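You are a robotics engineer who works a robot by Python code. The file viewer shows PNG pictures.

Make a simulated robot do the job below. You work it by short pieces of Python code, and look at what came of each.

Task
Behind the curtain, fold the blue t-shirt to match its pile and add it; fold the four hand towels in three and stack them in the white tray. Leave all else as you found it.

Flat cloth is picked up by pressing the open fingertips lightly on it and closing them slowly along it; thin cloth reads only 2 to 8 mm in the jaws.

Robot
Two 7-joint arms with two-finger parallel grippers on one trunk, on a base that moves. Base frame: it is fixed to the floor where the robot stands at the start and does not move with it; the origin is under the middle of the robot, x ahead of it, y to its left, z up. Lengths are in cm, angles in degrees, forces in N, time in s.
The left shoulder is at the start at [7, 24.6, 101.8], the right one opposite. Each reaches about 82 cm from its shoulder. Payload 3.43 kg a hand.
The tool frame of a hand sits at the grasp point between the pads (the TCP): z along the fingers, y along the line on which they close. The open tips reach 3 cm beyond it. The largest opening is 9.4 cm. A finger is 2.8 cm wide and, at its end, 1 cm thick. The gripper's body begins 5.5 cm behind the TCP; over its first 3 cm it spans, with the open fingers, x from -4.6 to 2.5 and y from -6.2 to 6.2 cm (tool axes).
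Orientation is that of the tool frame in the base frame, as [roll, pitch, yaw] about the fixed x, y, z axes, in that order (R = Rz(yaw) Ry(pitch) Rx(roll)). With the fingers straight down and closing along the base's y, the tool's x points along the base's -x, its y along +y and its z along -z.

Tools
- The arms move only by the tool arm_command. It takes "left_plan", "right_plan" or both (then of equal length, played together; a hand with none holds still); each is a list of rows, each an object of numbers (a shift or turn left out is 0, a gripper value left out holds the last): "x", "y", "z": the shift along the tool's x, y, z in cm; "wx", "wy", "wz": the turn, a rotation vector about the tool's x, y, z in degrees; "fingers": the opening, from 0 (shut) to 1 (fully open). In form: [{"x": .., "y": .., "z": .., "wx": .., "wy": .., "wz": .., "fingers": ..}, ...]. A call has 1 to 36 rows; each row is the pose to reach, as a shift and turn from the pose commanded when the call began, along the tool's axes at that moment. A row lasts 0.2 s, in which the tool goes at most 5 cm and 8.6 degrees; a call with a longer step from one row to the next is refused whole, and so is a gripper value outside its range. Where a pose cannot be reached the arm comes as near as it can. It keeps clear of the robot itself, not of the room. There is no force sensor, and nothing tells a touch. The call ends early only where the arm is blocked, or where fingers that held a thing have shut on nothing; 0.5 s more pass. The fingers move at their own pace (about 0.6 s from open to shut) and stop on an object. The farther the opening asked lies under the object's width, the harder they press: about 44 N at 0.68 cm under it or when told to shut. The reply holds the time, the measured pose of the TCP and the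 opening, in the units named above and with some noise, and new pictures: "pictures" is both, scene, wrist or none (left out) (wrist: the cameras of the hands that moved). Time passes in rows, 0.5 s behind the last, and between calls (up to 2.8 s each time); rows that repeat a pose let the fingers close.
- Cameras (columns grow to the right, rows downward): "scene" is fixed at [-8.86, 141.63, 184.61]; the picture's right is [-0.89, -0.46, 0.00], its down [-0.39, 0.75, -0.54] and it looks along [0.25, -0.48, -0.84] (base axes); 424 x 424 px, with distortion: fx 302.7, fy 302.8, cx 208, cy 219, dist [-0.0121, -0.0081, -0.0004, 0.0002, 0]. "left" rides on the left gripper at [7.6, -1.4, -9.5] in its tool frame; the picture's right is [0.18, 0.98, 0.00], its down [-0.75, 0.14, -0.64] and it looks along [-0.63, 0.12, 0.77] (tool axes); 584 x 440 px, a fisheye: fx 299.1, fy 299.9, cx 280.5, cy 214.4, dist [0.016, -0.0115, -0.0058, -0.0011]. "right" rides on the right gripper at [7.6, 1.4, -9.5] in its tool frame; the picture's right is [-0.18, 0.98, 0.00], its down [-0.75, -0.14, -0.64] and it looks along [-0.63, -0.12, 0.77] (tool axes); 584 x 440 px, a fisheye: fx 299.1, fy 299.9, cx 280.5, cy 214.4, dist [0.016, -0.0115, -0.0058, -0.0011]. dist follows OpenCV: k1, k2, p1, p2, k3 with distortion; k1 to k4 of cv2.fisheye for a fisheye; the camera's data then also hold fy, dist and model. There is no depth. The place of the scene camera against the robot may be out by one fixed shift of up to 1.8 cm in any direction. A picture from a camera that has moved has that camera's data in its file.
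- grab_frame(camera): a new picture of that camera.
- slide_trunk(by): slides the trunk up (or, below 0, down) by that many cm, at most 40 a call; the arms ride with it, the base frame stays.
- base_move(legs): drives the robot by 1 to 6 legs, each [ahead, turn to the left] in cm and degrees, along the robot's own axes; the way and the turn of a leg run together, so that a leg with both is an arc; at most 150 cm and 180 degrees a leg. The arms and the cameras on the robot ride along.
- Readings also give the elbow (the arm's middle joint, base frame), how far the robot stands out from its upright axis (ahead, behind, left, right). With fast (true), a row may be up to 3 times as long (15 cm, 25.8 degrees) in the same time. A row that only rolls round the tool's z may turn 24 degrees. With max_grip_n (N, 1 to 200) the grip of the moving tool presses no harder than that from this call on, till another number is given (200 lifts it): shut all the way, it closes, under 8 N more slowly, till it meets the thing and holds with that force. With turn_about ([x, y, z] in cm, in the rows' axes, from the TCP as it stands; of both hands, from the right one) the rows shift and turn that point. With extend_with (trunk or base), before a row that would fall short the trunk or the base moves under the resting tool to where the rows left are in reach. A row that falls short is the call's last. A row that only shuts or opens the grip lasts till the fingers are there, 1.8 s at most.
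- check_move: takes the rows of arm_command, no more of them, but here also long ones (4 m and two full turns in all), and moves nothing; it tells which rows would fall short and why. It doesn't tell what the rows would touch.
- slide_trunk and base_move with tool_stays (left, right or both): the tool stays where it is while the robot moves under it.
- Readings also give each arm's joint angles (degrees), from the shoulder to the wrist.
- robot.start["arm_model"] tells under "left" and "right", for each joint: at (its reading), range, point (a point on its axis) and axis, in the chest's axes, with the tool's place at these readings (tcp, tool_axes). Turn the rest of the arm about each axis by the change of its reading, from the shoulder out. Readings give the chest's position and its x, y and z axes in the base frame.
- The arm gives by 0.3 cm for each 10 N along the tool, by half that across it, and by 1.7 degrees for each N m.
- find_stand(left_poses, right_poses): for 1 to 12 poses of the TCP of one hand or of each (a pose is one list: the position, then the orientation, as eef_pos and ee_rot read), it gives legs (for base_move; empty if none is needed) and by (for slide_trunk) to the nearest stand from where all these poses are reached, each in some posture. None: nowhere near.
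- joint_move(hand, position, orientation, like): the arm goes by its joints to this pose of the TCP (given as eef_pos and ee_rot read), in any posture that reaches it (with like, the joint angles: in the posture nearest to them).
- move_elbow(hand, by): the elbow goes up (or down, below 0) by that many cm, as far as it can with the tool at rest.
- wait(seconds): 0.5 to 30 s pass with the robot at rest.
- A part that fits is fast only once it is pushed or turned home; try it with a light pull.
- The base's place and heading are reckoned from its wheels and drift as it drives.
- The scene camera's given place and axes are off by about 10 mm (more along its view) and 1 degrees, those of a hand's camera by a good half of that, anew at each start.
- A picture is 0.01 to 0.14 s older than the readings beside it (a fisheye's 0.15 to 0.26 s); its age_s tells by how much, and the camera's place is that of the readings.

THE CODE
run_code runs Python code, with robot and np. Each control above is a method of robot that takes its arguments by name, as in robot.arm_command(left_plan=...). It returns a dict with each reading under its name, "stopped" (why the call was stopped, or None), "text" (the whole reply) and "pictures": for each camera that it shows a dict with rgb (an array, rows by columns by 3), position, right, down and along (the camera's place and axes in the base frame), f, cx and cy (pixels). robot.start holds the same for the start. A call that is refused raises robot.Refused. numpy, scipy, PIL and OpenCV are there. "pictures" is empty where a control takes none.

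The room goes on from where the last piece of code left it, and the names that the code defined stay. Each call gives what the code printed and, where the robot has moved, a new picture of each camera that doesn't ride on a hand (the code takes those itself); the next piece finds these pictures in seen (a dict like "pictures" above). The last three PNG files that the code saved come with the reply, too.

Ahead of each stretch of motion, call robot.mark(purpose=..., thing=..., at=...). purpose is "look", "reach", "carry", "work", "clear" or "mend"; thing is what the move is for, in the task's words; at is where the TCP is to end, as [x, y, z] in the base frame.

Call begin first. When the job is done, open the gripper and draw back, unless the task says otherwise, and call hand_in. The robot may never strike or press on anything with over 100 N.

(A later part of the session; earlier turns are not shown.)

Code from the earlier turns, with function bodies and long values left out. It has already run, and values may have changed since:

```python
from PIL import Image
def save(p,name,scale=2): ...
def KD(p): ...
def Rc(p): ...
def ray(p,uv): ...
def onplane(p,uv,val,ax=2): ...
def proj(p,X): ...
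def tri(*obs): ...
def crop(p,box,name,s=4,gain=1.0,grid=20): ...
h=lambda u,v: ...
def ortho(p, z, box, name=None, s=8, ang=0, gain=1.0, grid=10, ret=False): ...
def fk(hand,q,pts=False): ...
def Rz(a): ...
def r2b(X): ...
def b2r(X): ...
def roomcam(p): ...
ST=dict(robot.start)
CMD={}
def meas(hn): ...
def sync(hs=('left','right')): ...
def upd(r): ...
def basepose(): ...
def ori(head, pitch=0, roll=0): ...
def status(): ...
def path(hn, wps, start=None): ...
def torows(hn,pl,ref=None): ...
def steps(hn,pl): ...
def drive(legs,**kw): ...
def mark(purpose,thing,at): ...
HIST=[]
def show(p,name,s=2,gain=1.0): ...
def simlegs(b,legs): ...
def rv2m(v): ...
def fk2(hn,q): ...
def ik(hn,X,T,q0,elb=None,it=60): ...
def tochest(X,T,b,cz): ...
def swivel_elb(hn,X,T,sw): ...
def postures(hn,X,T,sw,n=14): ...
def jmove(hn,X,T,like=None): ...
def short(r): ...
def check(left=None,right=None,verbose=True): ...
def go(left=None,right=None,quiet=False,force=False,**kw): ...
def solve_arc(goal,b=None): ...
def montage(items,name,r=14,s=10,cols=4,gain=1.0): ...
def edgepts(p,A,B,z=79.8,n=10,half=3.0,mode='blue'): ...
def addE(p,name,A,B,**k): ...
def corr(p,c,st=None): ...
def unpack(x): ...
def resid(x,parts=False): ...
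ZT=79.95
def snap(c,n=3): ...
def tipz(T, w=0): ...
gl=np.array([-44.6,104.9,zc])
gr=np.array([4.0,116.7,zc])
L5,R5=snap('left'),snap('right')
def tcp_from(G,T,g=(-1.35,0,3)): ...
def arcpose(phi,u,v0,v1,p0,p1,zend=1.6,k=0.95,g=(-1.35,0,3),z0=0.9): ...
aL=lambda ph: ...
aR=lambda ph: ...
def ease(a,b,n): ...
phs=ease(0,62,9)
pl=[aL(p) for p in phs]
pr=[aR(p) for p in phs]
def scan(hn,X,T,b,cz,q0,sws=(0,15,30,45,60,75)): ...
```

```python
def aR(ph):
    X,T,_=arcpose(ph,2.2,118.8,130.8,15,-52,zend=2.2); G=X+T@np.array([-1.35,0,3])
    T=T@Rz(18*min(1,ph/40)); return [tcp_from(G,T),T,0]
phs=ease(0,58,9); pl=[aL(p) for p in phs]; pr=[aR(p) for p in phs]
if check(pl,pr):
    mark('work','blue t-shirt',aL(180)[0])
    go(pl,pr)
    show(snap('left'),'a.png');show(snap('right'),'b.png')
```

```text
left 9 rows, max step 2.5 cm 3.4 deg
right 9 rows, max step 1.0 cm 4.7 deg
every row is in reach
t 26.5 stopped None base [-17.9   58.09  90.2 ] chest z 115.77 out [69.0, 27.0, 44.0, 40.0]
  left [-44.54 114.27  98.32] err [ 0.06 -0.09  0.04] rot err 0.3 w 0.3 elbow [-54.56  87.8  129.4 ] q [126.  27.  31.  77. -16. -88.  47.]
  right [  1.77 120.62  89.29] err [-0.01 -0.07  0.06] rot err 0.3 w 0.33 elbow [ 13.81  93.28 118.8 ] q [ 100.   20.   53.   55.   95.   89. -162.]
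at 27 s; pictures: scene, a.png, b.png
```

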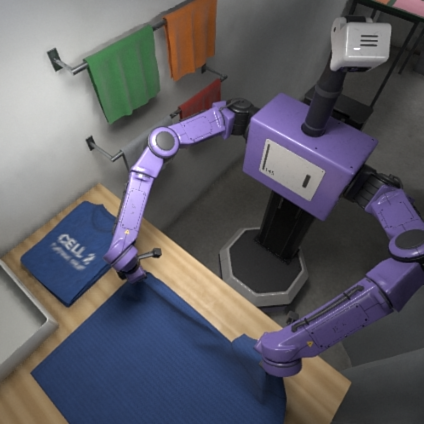

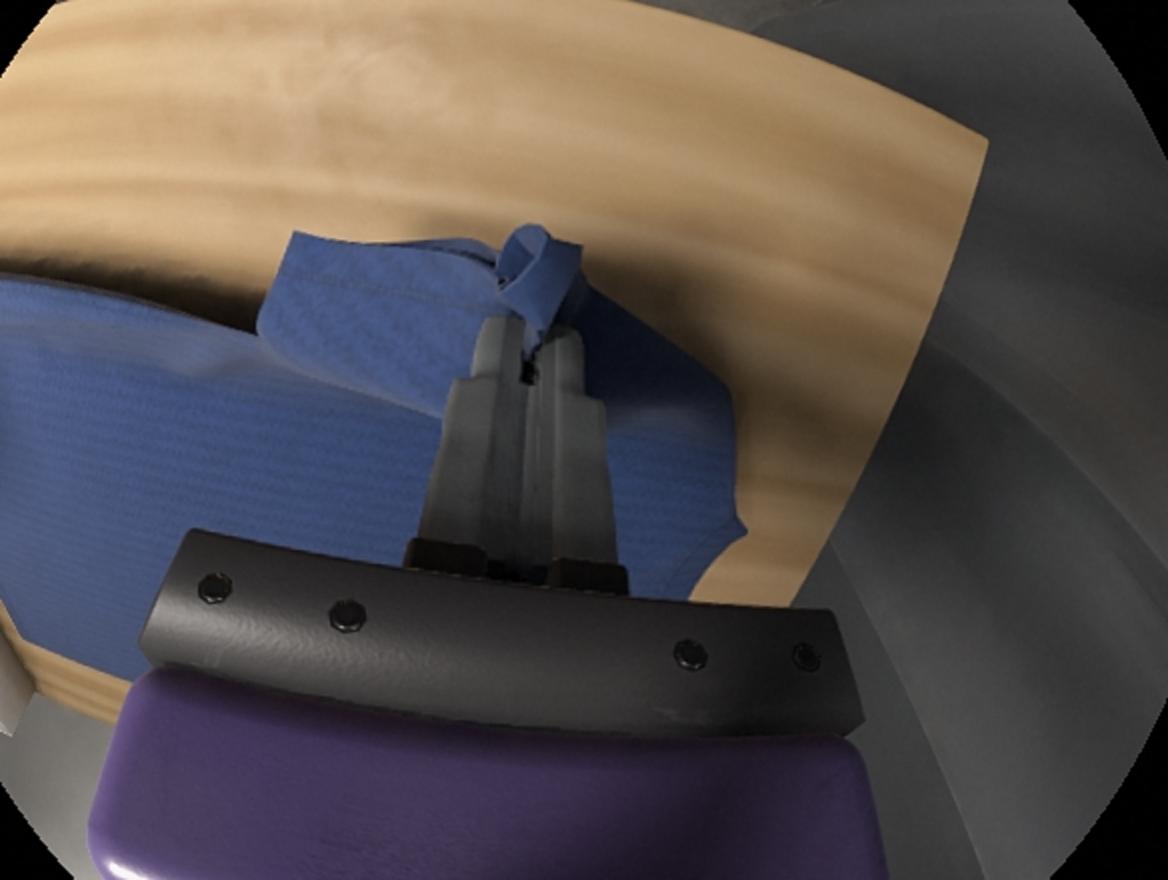

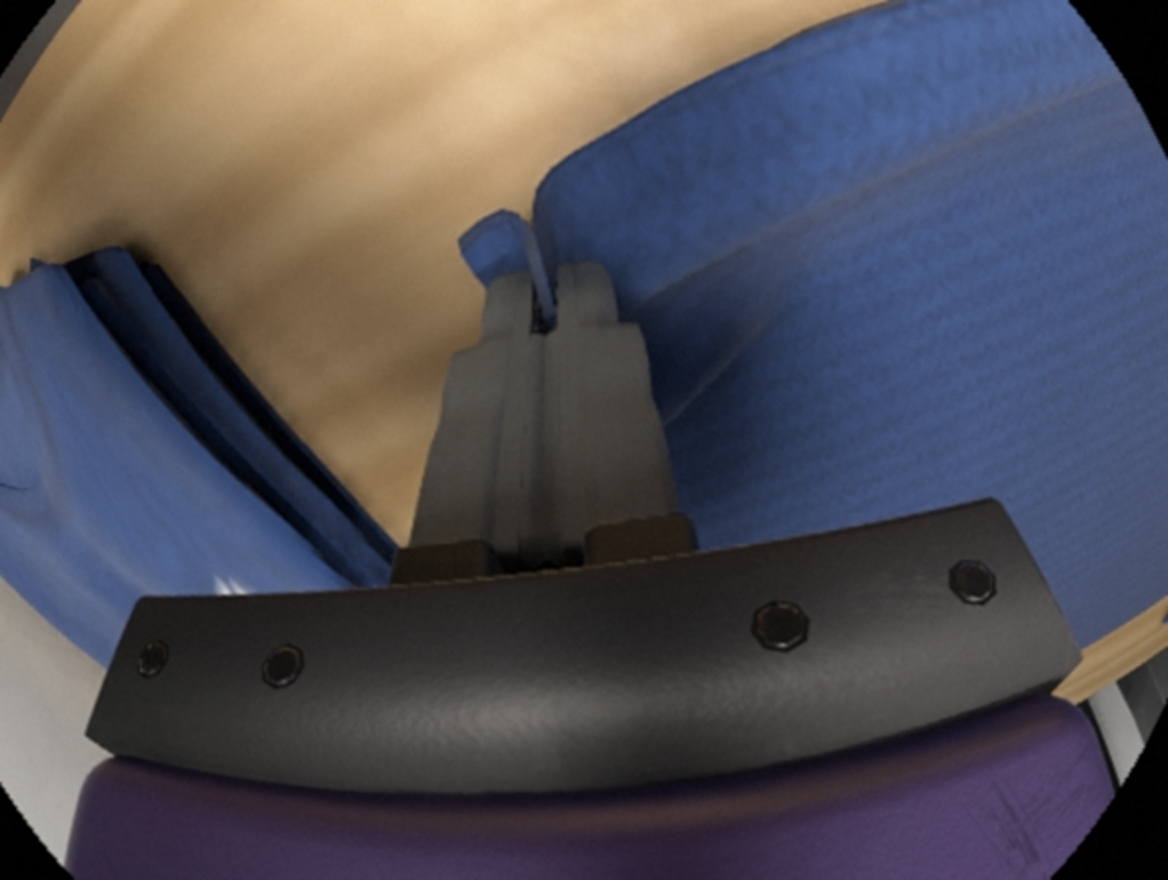

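```python
def drive_stay(legs,who='both'):
    old={k:list(v) for k,v in CMD.items()}
    r=robot.base_move(legs=[[float(a),float(b)] for a,b in legs],tool_stays=who); upd(r); status()
    if r['stopped'] or 'short' in r['text']: print(r['text'])
    sync()
drive_stay([[23,0]])
phs=ease(58,122,9); pl=[aL(p) for p in phs]; pr=[aR(p) for p in phs]
if check(pl,pr):
    go(pl,pr)
    show(snap('left'),'a.png');show(snap('right'),'b.png')
```

```text
t 32.3 stopped None base [-18.33  80.57  90.8 ] chest z 115.81 out [47.0, 27.0, 54.0, 53.0]
  left [-44.79 113.83  98.31] err [-0.19 -0.53  0.03] rot err 0.3 w 0.3 elbow [-64.12  95.61 134.2 ] q [164.  48.  12. 135. -34. -75.  64.]
  right [  1.54 120.37  89.3 ] err [-0.24 -0.32  0.07] rot err 0.4 w 0.33 elbow [ 26.7  107.01 124.  ] q [ 119.   49.   44.  122.   80.   76. -123.]
left 9 rows, max step 2.9 cm 3.8 deg
right 9 rows, max step 1.1 cm 3.3 deg
every row is in reach
t 34.8 stopped None base [-18.33  80.55  90.8 ] chest z 115.75 out [71.0, 27.0, 38.0, 46.0]
  left [-44.56 134.34  98.51] err [ 0.04 -0.02 -0.04] rot err 0.3 w 0.3 elbow [-49.47 114.49 124.6 ] q [ 113.   15.   27.   54.   21. -130.   58.]
  right [  1.73 128.33  89.83] err [-0.05 -0.06  0.03] rot err 0.4 w 0.33 elbow [ 18.9  113.49 121.8 ] q [ 108.   31.   47.   82.  100.  102. -159.]
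at 35 s; pictures: scene, a.png, b.png
```

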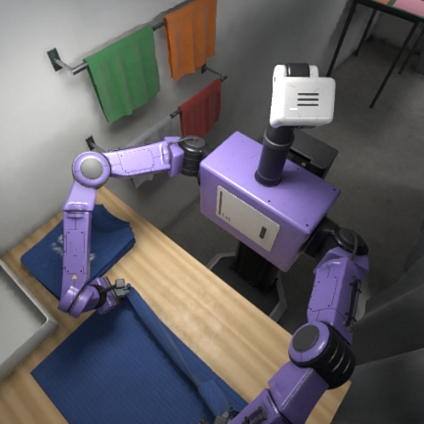

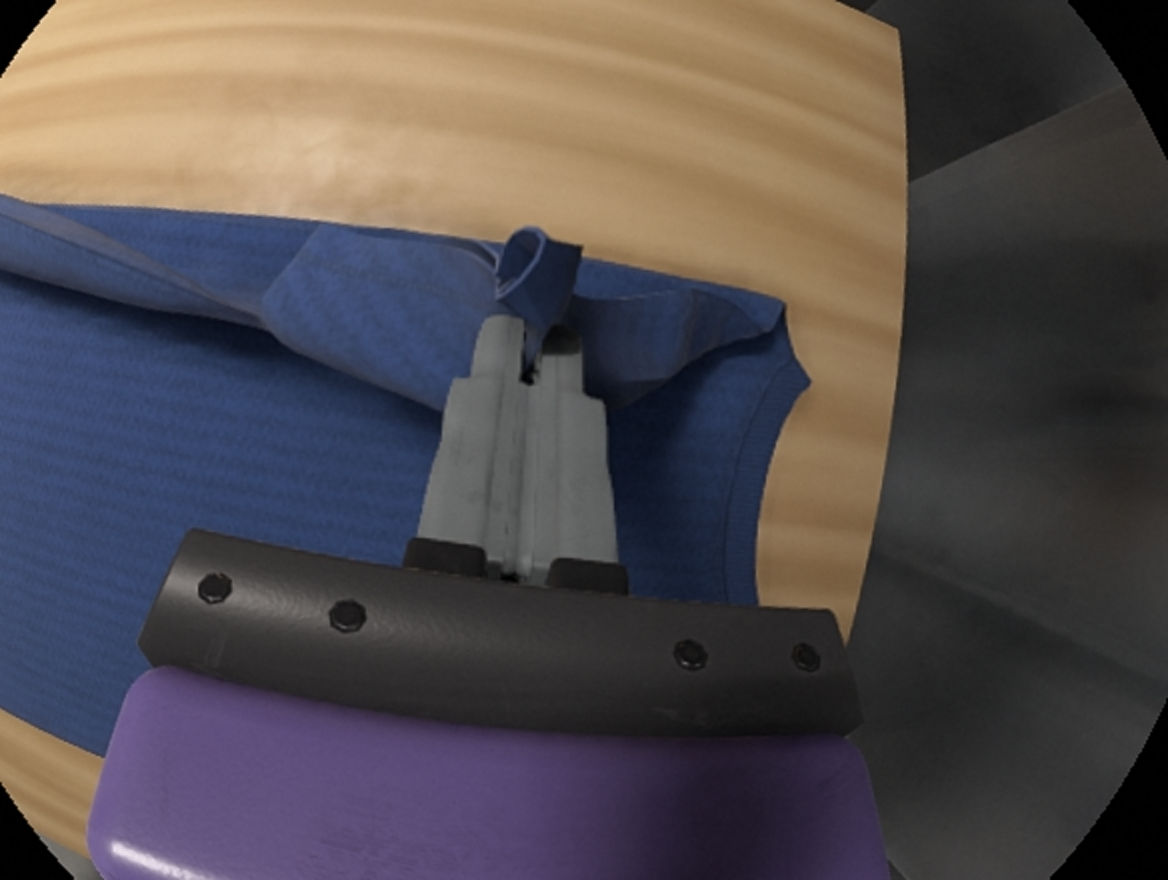

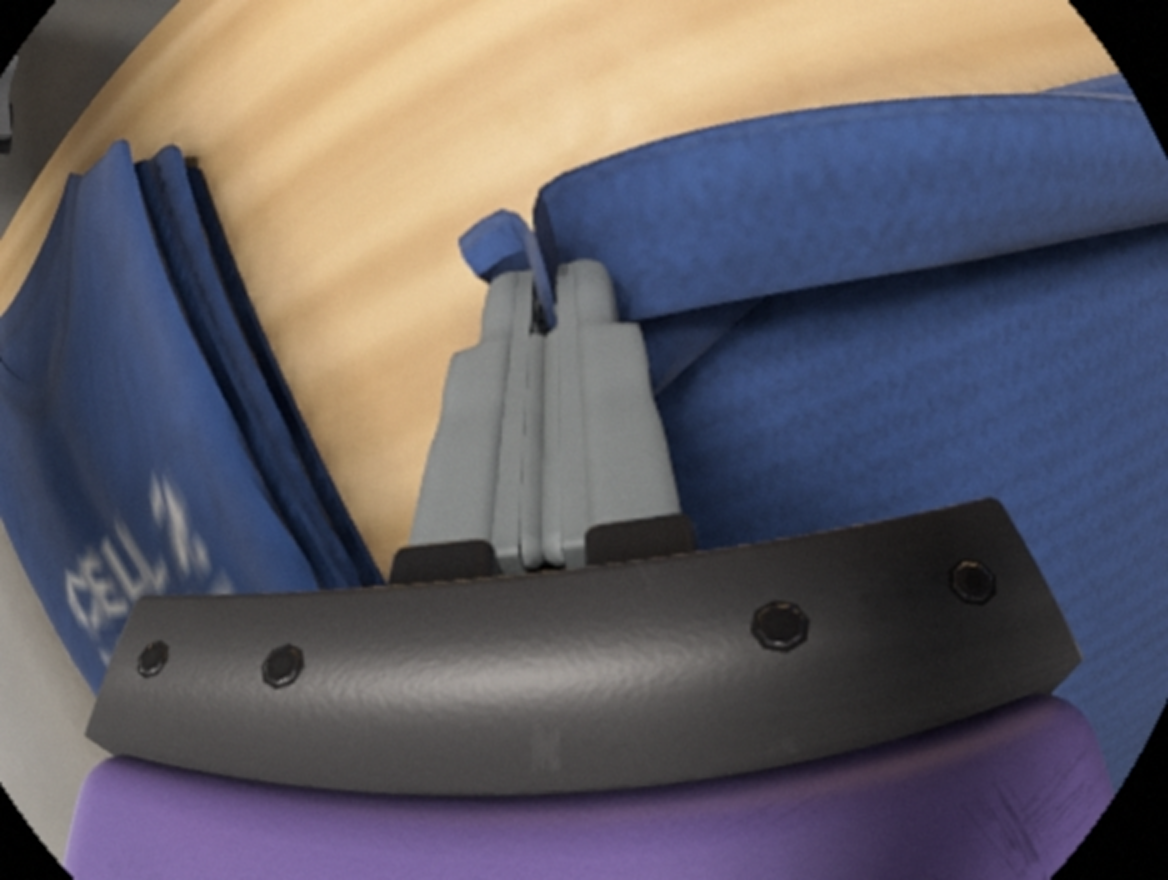

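```python
drive_stay([[21.5,0]])
phs=ease(122,172,8); pl=[aL(p) for p in phs]; pr=[aR(p) for p in phs]
if check(pl,pr):
    go(pl,pr)
    La,Ra,Sa=snap('left'),snap('right'),snap('scene')
    show(La,'a.png');show(Ra,'b.png')
    a=ortho(La,80.5,(-72,25,98,160),None,10,grid=5); b_=ortho(Ra,80.5,(-72,25,98,160),None,10,grid=5); c=ortho(Sa,80.5,(-72,25,98,160),None,10,grid=5)
    Image.fromarray(np.vstack([a,b_,c])).save('c.png')
```

```text
t 40.0 stopped None base [-18.61 101.79  90.  ] chest z 115.81 out [50.0, 27.0, 49.0, 55.0]
  left [-44.22 134.1   98.53] err [ 0.38 -0.25 -0.02] rot err 0.8 w 0.3 elbow [-60.14 123.99 133.7 ] q [146.  38.  19. 119.  -5. -97.  61.]
  right [  2.08 127.56  89.76] err [ 0.3  -0.83 -0.04] rot err 0.6 w 0.33 elbow [ 28.95 125.32 122.6 ] q [ 119.   56.   40.  133.   90.   87. -127.]
left 8 rows, max step 2.4 cm 3.3 deg
right 8 rows, max step 1.3 cm 2.9 deg
every row is in reach
t 42.2 stopped None base [-18.61 101.79  90.  ] chest z 115.8 out [64.0, 27.0, 40.0, 50.0]
  left [-44.57 143.46  86.52] err [ 0.03 -0.02 -0.02] rot err 0.3 w 0.3 elbow [-51.15 136.39 119.7 ] q [ 104.   18.   22.   70.   19. -122.   56.]
  right [  1.74 132.11  85.84] err [-0.04 -0.05  0.02] rot err 0.2 w 0.33 elbow [ 23.4  131.82 119.5 ] q [ 104.   40.   43.  107.  102.   98. -148.]
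at 42 s; pictures: scene, a.png, b.png, c.png
```

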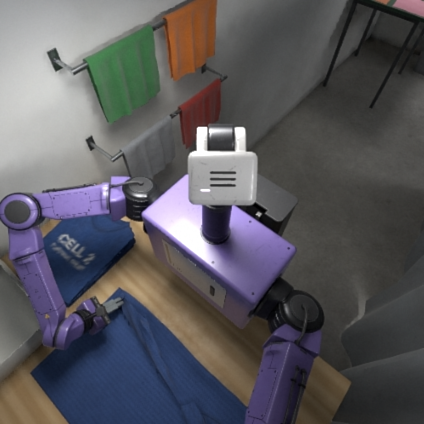

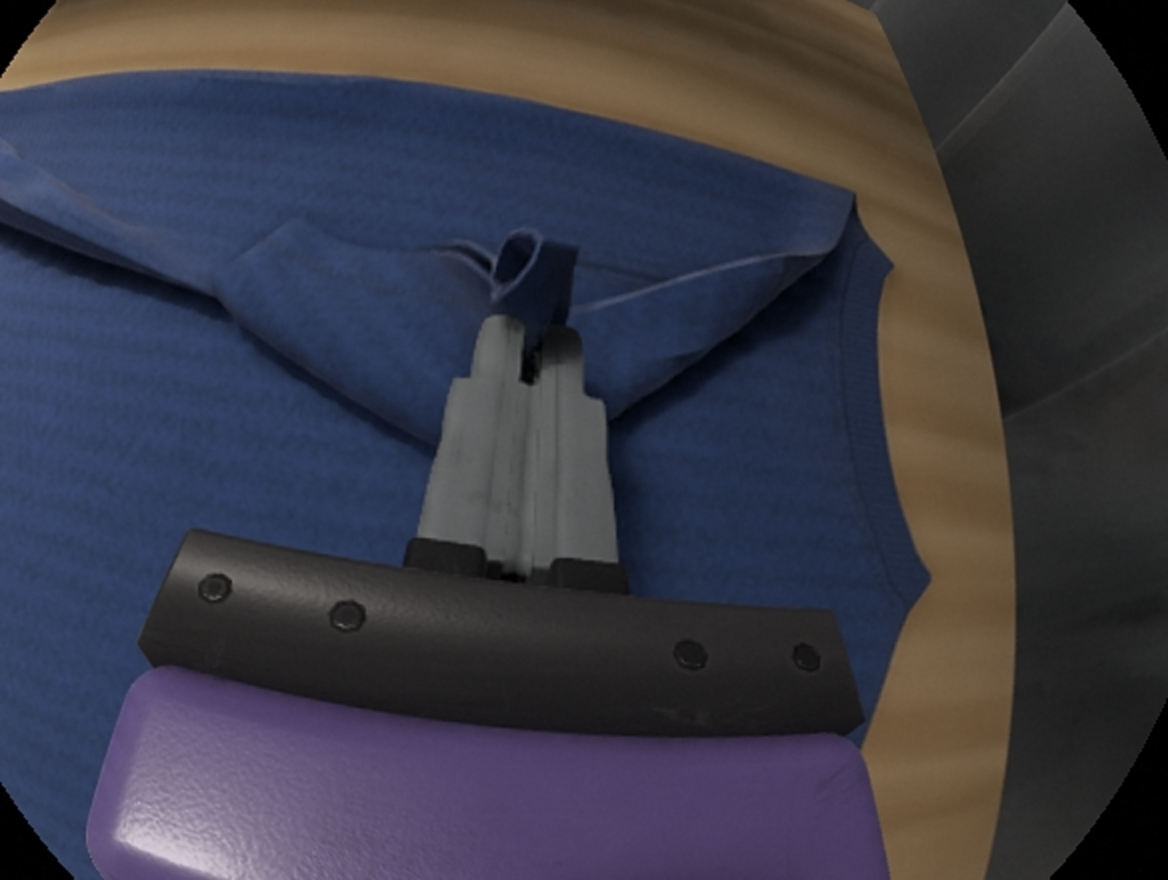

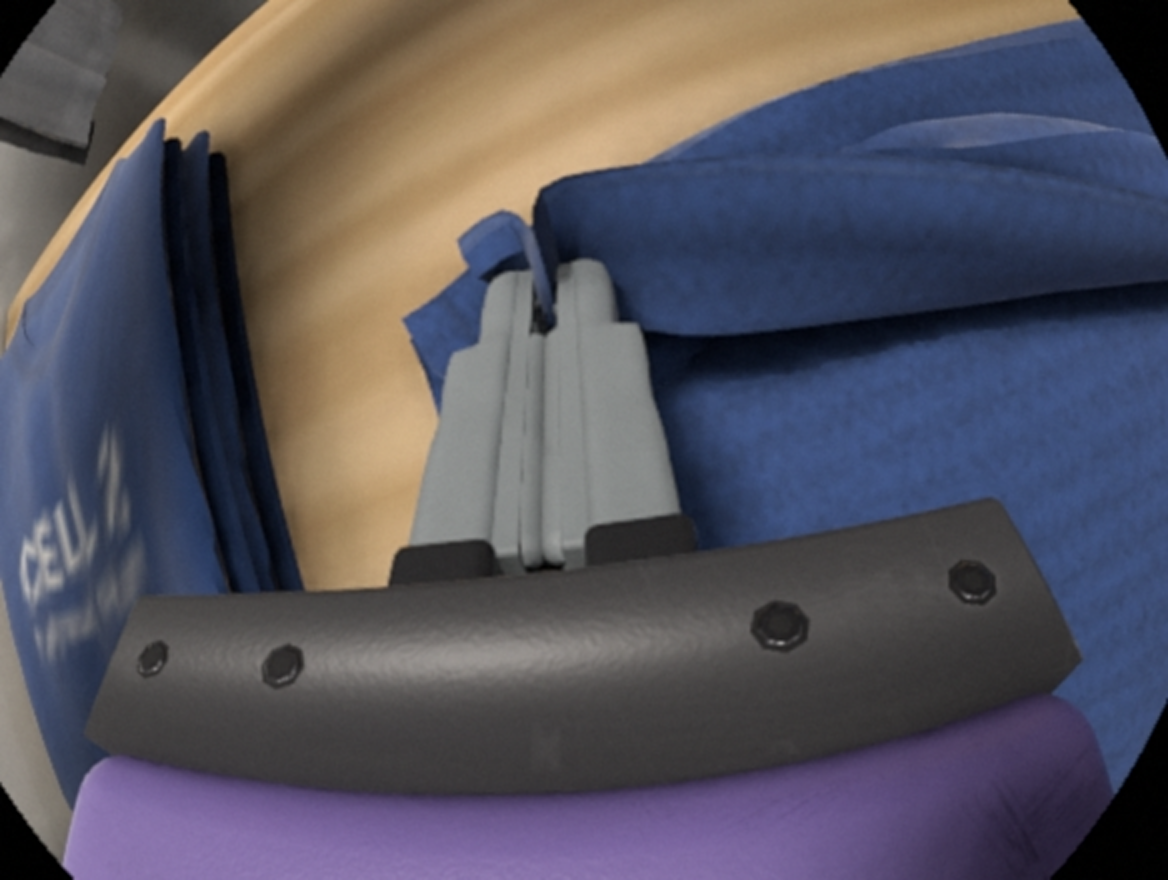

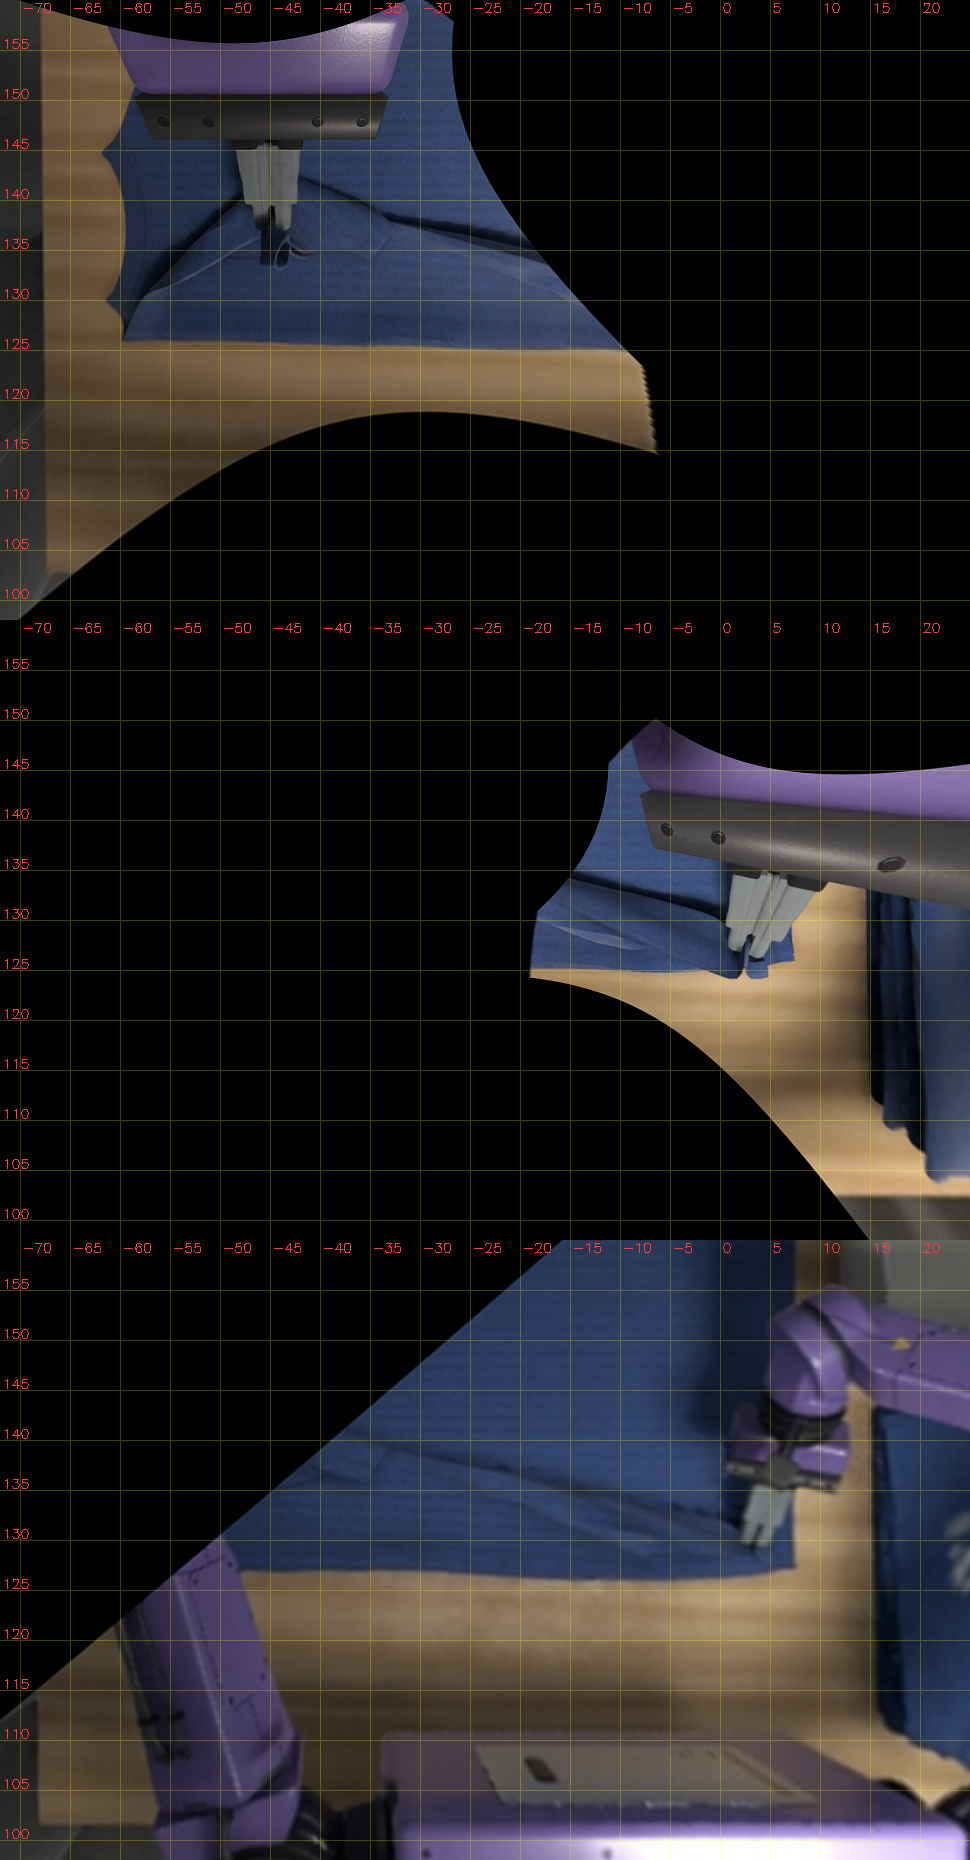

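```python
XL,TL,_=aL(180); XR,TR,_=aR(180)
XL=XL+[0,-2.0,.3]; XR=XR+[.5,-1.2,0]
pl=path('left',[(2,CMD['left'][0]+[0,-1.8,-.3],None,0),(3,XL,TL,0),(5,None,None,5.5)])
pr=path('right',[(2,CMD['right'][0]+[.3,-1,0],None,0),(3,XR,TR,0),(5,XR+[1.5,0,.6],None,5.5)])
go(pl,pr)
La,Ra=snap('left'),snap('right'); show(La,'a.png');show(Ra,'b.png')
```

```text
t 44.8 stopped None base [-18.6  101.78  89.9 ] chest z 115.8 out [62.0, 27.0, 39.0, 51.0]
  left [-44.62 141.79  84.43] err [-0.02 -0.03 -0.02] rot err 0.2 w 5.45 elbow [-50.9  136.66 118.  ] q [ 100.   18.   22.   69.   20. -123.   55.]
  right [  3.76 131.1   85.62] err [-0.02 -0.07  0.01] rot err 0.2 w 5.48 elbow [ 24.29 131.1  119.3 ] q [ 105.   42.   40.  108.  102.  100. -152.]
at 45 s; pictures: scene, a.png, b.png
```

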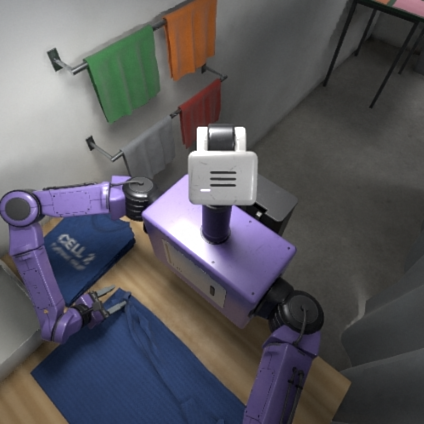

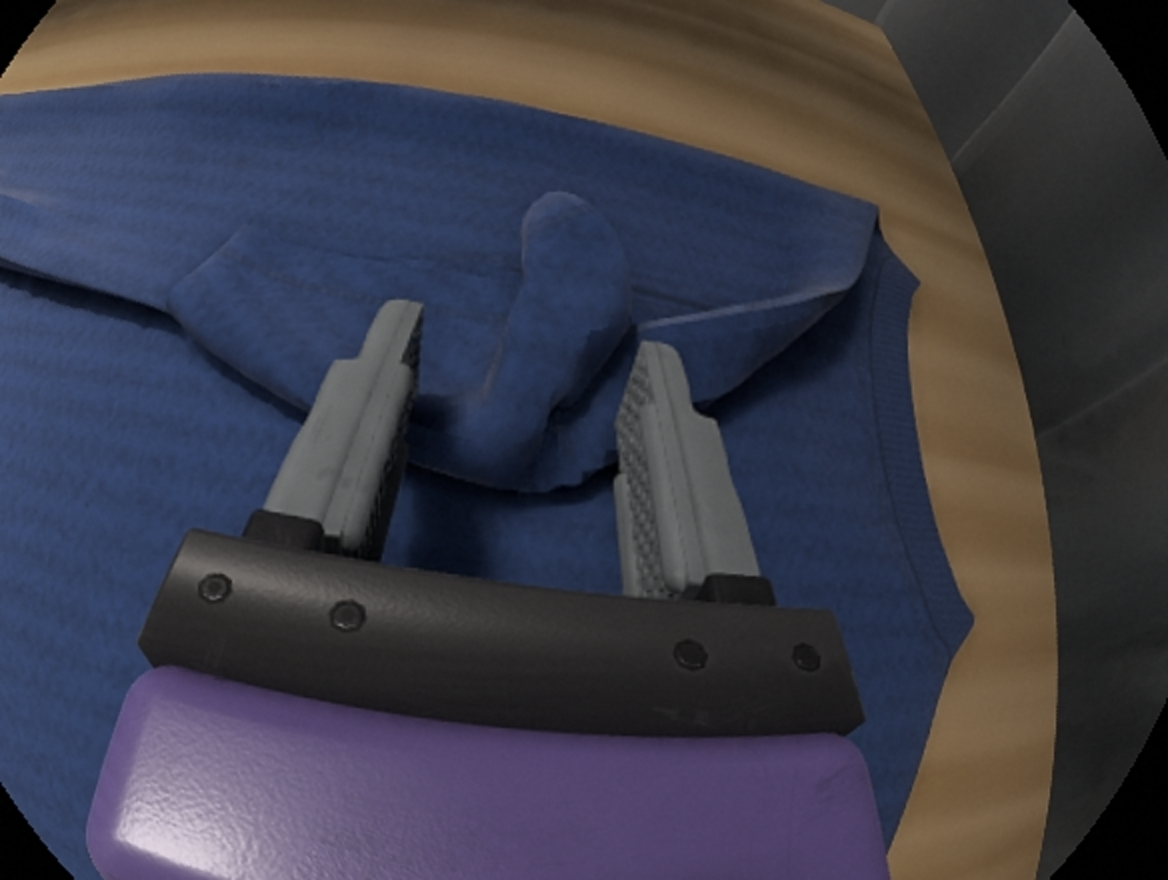

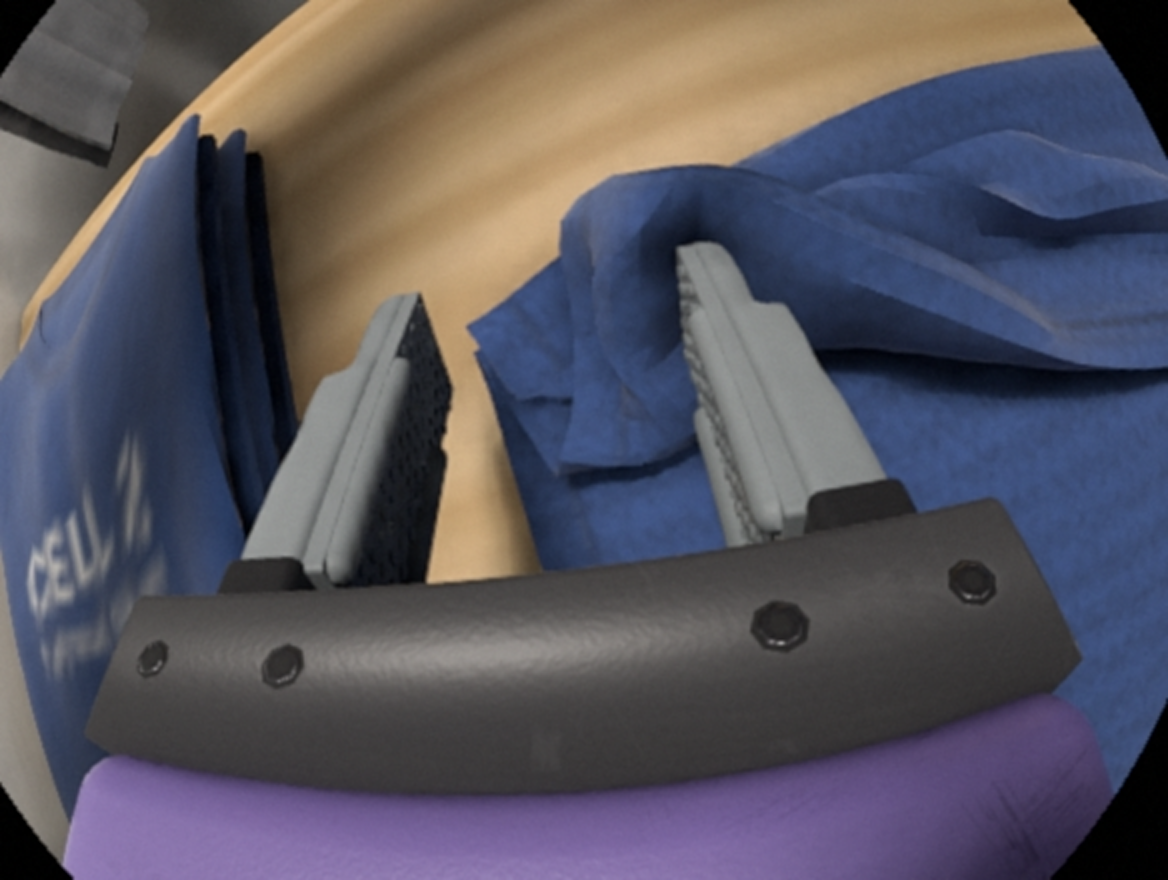

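```python
pl=path('left',[(3,CMD['left'][0]+[0,2,5],None,None),(8,[-42,143,103],ori(90,-12),5)])
pr=path('right',[(3,CMD['right'][0]+[0,2,5],None,None),(8,[-2,139,103],ori(90,-14)@Rz(10),5)])
if check(pl,pr):
    mark('clear','blue t-shirt',[-42,143,103])
    go(pl,pr)
    La,Ra,Sa=snap('left',6),snap('right',6),snap('scene',6)
    show(La,'a.png');show(Ra,'b.png')
    a=ortho(La,80.6,(-70,20,115,165),None,14,grid=5,gain=1.3); b_=ortho(Ra,80.6,(-70,20,115,165),None,14,grid=5,gain=1.3)
    Image.fromarray(np.vstack([a,b_])).save('c.png')
```

```text
left 11 rows, max step 1.9 cm 6.3 deg
right 11 rows, max step 2.1 cm 4.9 deg
every row is in reach
t 47.5 stopped None base [-18.6  101.78  89.9 ] chest z 115.83 out [52.0, 27.0, 49.0, 52.0]
  left [-41.95 143.   102.99] err [ 0.05  0.   -0.01] rot err 0.2 w 5.15 elbow [-59.39 122.11 135.9 ] q [153.  37.  25. 115. -18. -84.  61.]
  right [ -2.02 139.02 103.01] err [-0.02  0.02  0.01] rot err 0.2 w 5.18 elbow [ 25.41 125.92 129.1 ] q [ 132.   46.   55.  120.   96.   98. -141.]
at 48 s; pictures: scene, a.png, b.png, c.png
```

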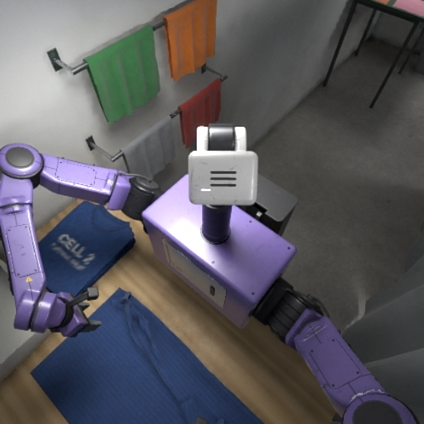

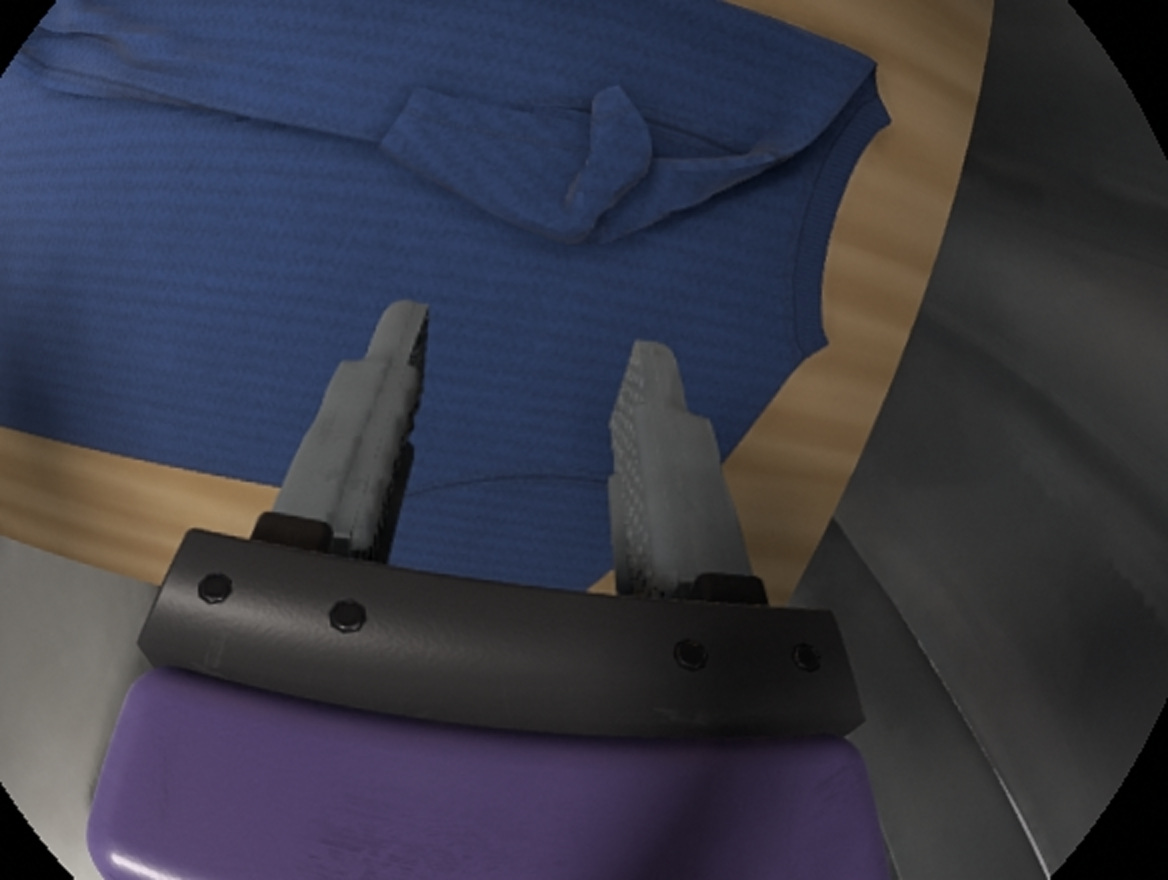

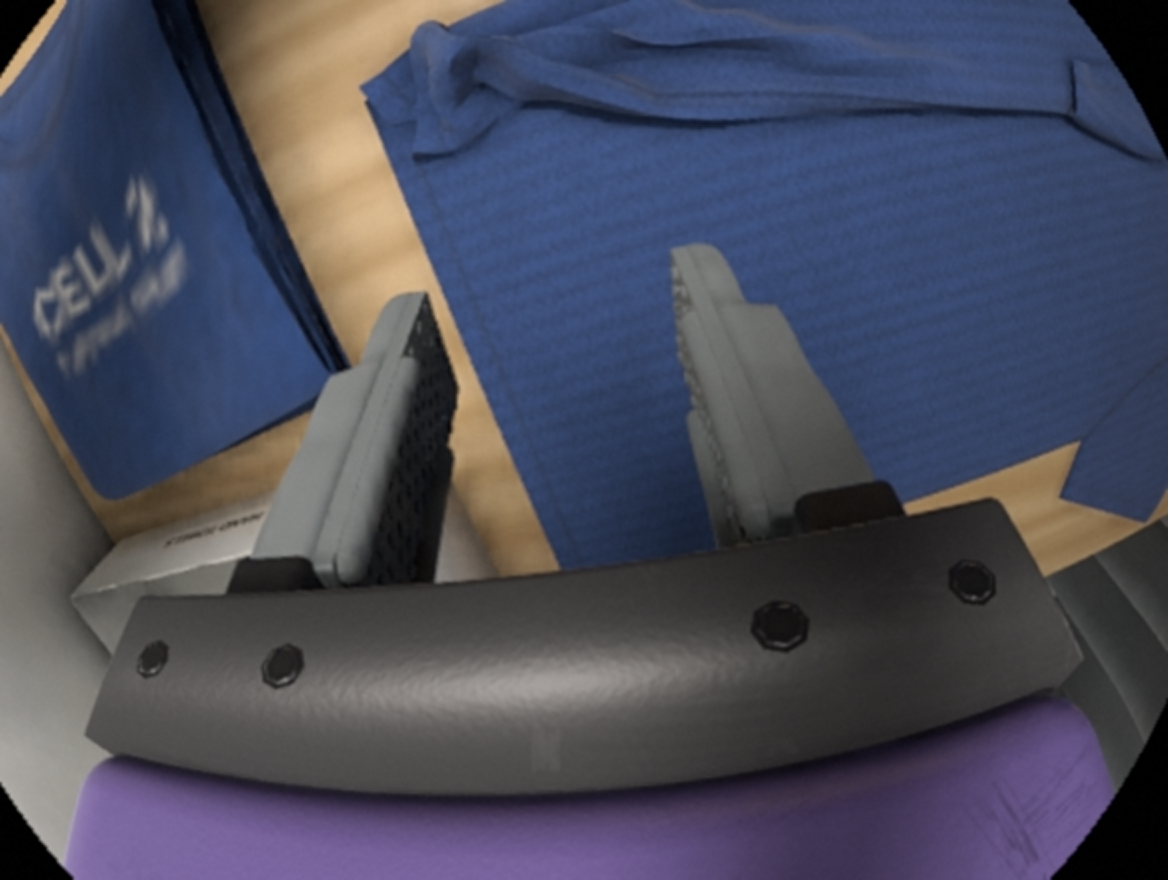

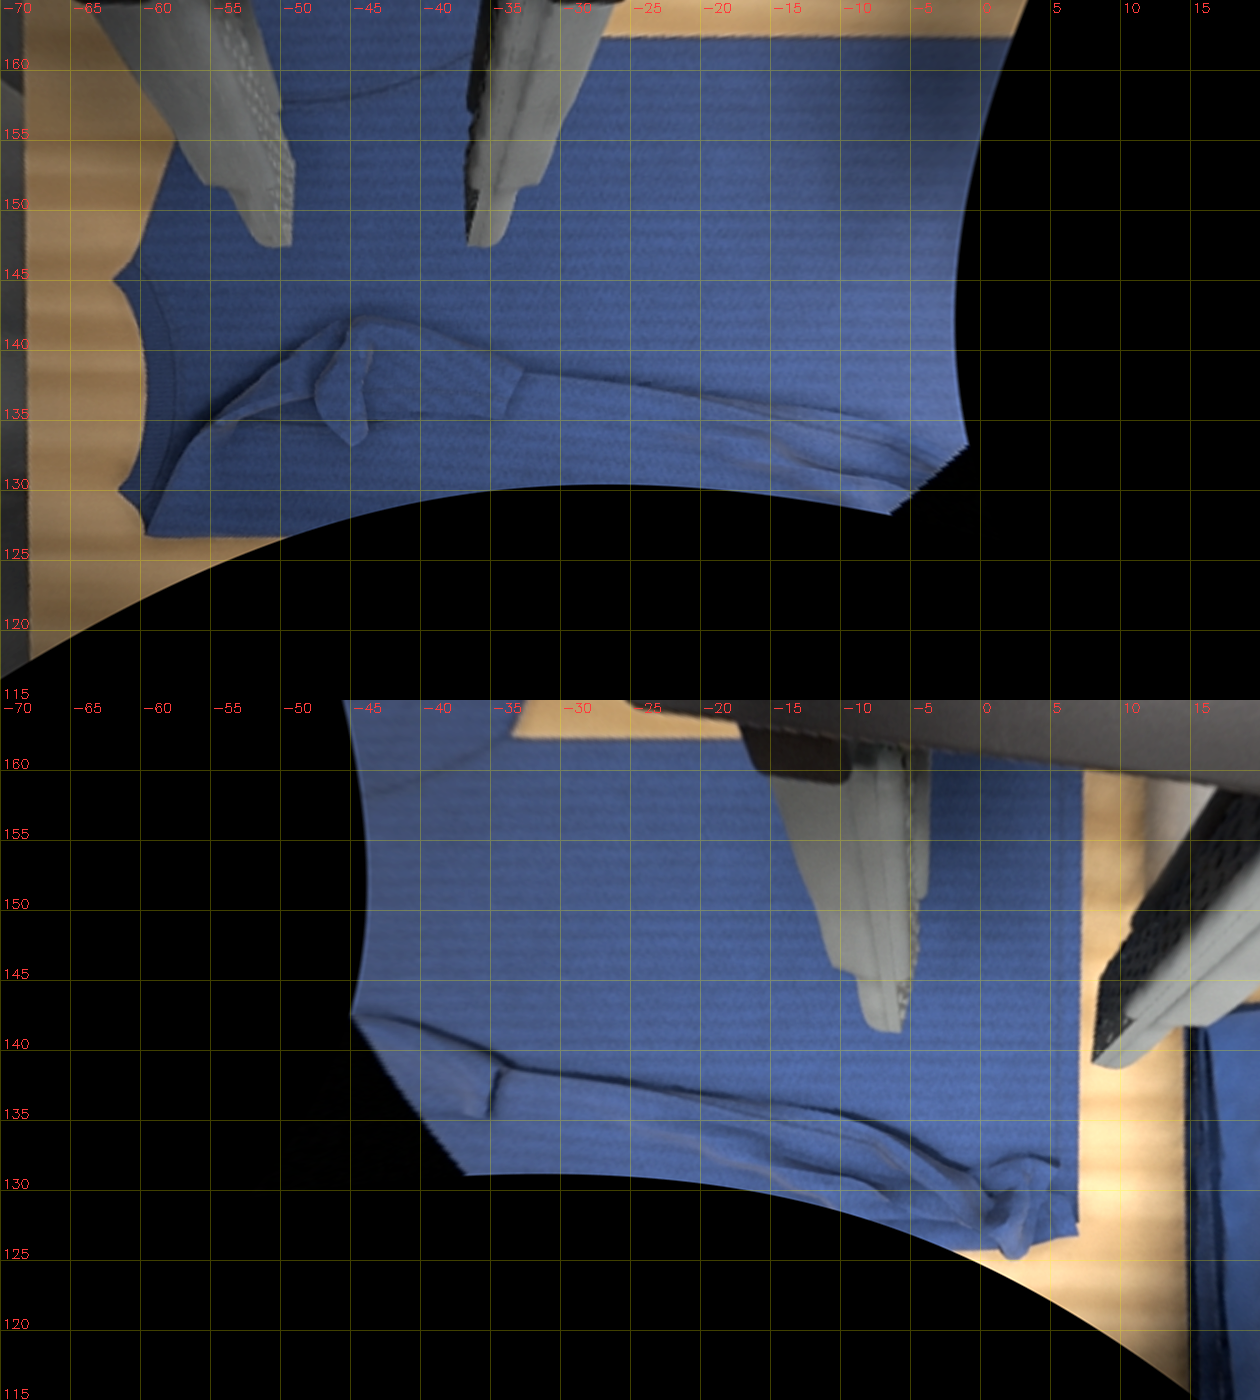

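```python
print([(p['cam'],p['t']) for p in HIST[-8:]])
Lr,Rr=HIST[-5],HIST[-4]
print('tongue end',tri((Lr,h(556,193)),(La,h(613,86))))
print('tongue right',tri((Lr,h(630,295)),(La,h(651,150))))
print('cuff corner',tri((Lr,h(243,228)),(La,h(416,88)),(Ra,h(1074,60))))
print('armpit',tri((Lr,h(168,305)),(La,h(380,146)),(Ra,h(1070,118))))
print('hem point',tri((Rr,h(560,472)),(Ra,h(413,158))))
print('hem fold',tri((Rr,h(469,326)),(Ra,h(361,88))))
print('hem bump',tri((Rr,h(590,188)),(Ra,h(424,23))))
print('shoulder fold',tri((Lr,h(877,205)),(La,h(876,64))))
print('collar',tri((Lr,h(920,283)),(La,h(891,122))),tri((Lr,h(974,618)),(La,h(829,343))))
def edgeline(p,A,B,z,**k):
    pts=edgepts(p,A,B,z=z,**k); return onplane(p,pts,z)[:,:2] if len(pts) else np.zeros((0,2))
print('far scene',edgeline(Sa,(-9,163.7),(4,163.7),80.2,n=4).tolist())
print('far L',edgeline(La,(-22,163),(-2,163),80.2,n=4).tolist())
print('far R',edgeline(Ra,(-31,163),(-20,163),80.2,n=3).tolist())
print('hem scene',edgeline(Sa,(7.6,152),(7.6,161),80.2,n=3).tolist(),'R',edgeline(Ra,(7.4,140),(7.4,158),80.2,n=3,half=1).tolist())
print('left edge L',edgeline(La,(-68.3,122),(-68.3,152),79.95,n=4,mode='g',half=1.5).tolist())
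crop(Ra,(165,0,325,100),'a.png',8,1.4,10); crop(Rr,(220,60,440,260),'b.png',6,1.4,10)
ortho(Sa,80.8,(-55,20,115,165),'c.png',16,grid=5,gain=1.8);
```

```text
[('left', 42.2), ('right', 42.2), ('scene', 42.2), ('left', 44.8), ('right', 44.8), ('left', 47.5), ('right', 47.5), ('scene', 47.5)]
tongue end (array([-44.47, 133.55,  83.74]), array([0.15, 0.15]))
tongue right (array([-47.09, 136.32,  83.08]), array([0.08, 0.08]))
cuff corner (array([-34.54, 135.12,  81.78]), array([0.24, 0.13, 0.12]))
armpit (array([-33.  , 138.51,  81.75]), array([0.43, 0.06, 0.37]))
hem point (array([  3.62, 132.5 ,  87.08]), array([0.03, 0.03]))
hem fold (array([  5.91, 127.66,  83.52]), array([0.01, 0.01]))
hem bump (array([  1.78, 126.08,  83.97]), array([0.12, 0.12]))
shoulder fold (array([-58.99, 127.19,  81.68]), array([0.06, 0.06]))
collar (array([-61.6 , 130.02,  80.56]), array([0.05, 0.05])) (array([-61.75, 144.8 ,  80.87]), array([0.15, 0.15]))
far scene [[-4.666242453301855, 163.0344099873115], [-0.3331686629247841, 163.1403817589416], [3.9999201525069807, 163.0799355166132]]
far L [[-22.02899639440171, 162.70629876668204], [-15.372436211427988, 162.71169030927032], [-8.716780258475765, 162.67868696415394], [-2.062206117395398, 162.69884657752684]]
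far R [[-30.95123081542149, 162.57785078463587], [-25.46144315621163, 162.62660082322455], [-19.970650920745882, 162.62147698134407]]
hem scene [[7.42805878818028, 151.99915363577935], [7.498782904905553, 156.4990103126657], [7.600075736160079, 160.9988412776038]] R [[7.244552153822836, 140.00219351155673], [7.352788114814738, 149.00018480585575], [7.478746479591962, 157.9984326786907]]
left edge L [[-68.46686144540439, 122.01264703256486], [-68.5821886542975, 132.00734152718542], [-68.67344750854859, 142.0036076612254], [-68.74937857040692, 152.00069221458986]]
at 48 s; pictures: a.png, b.png, c.png
```

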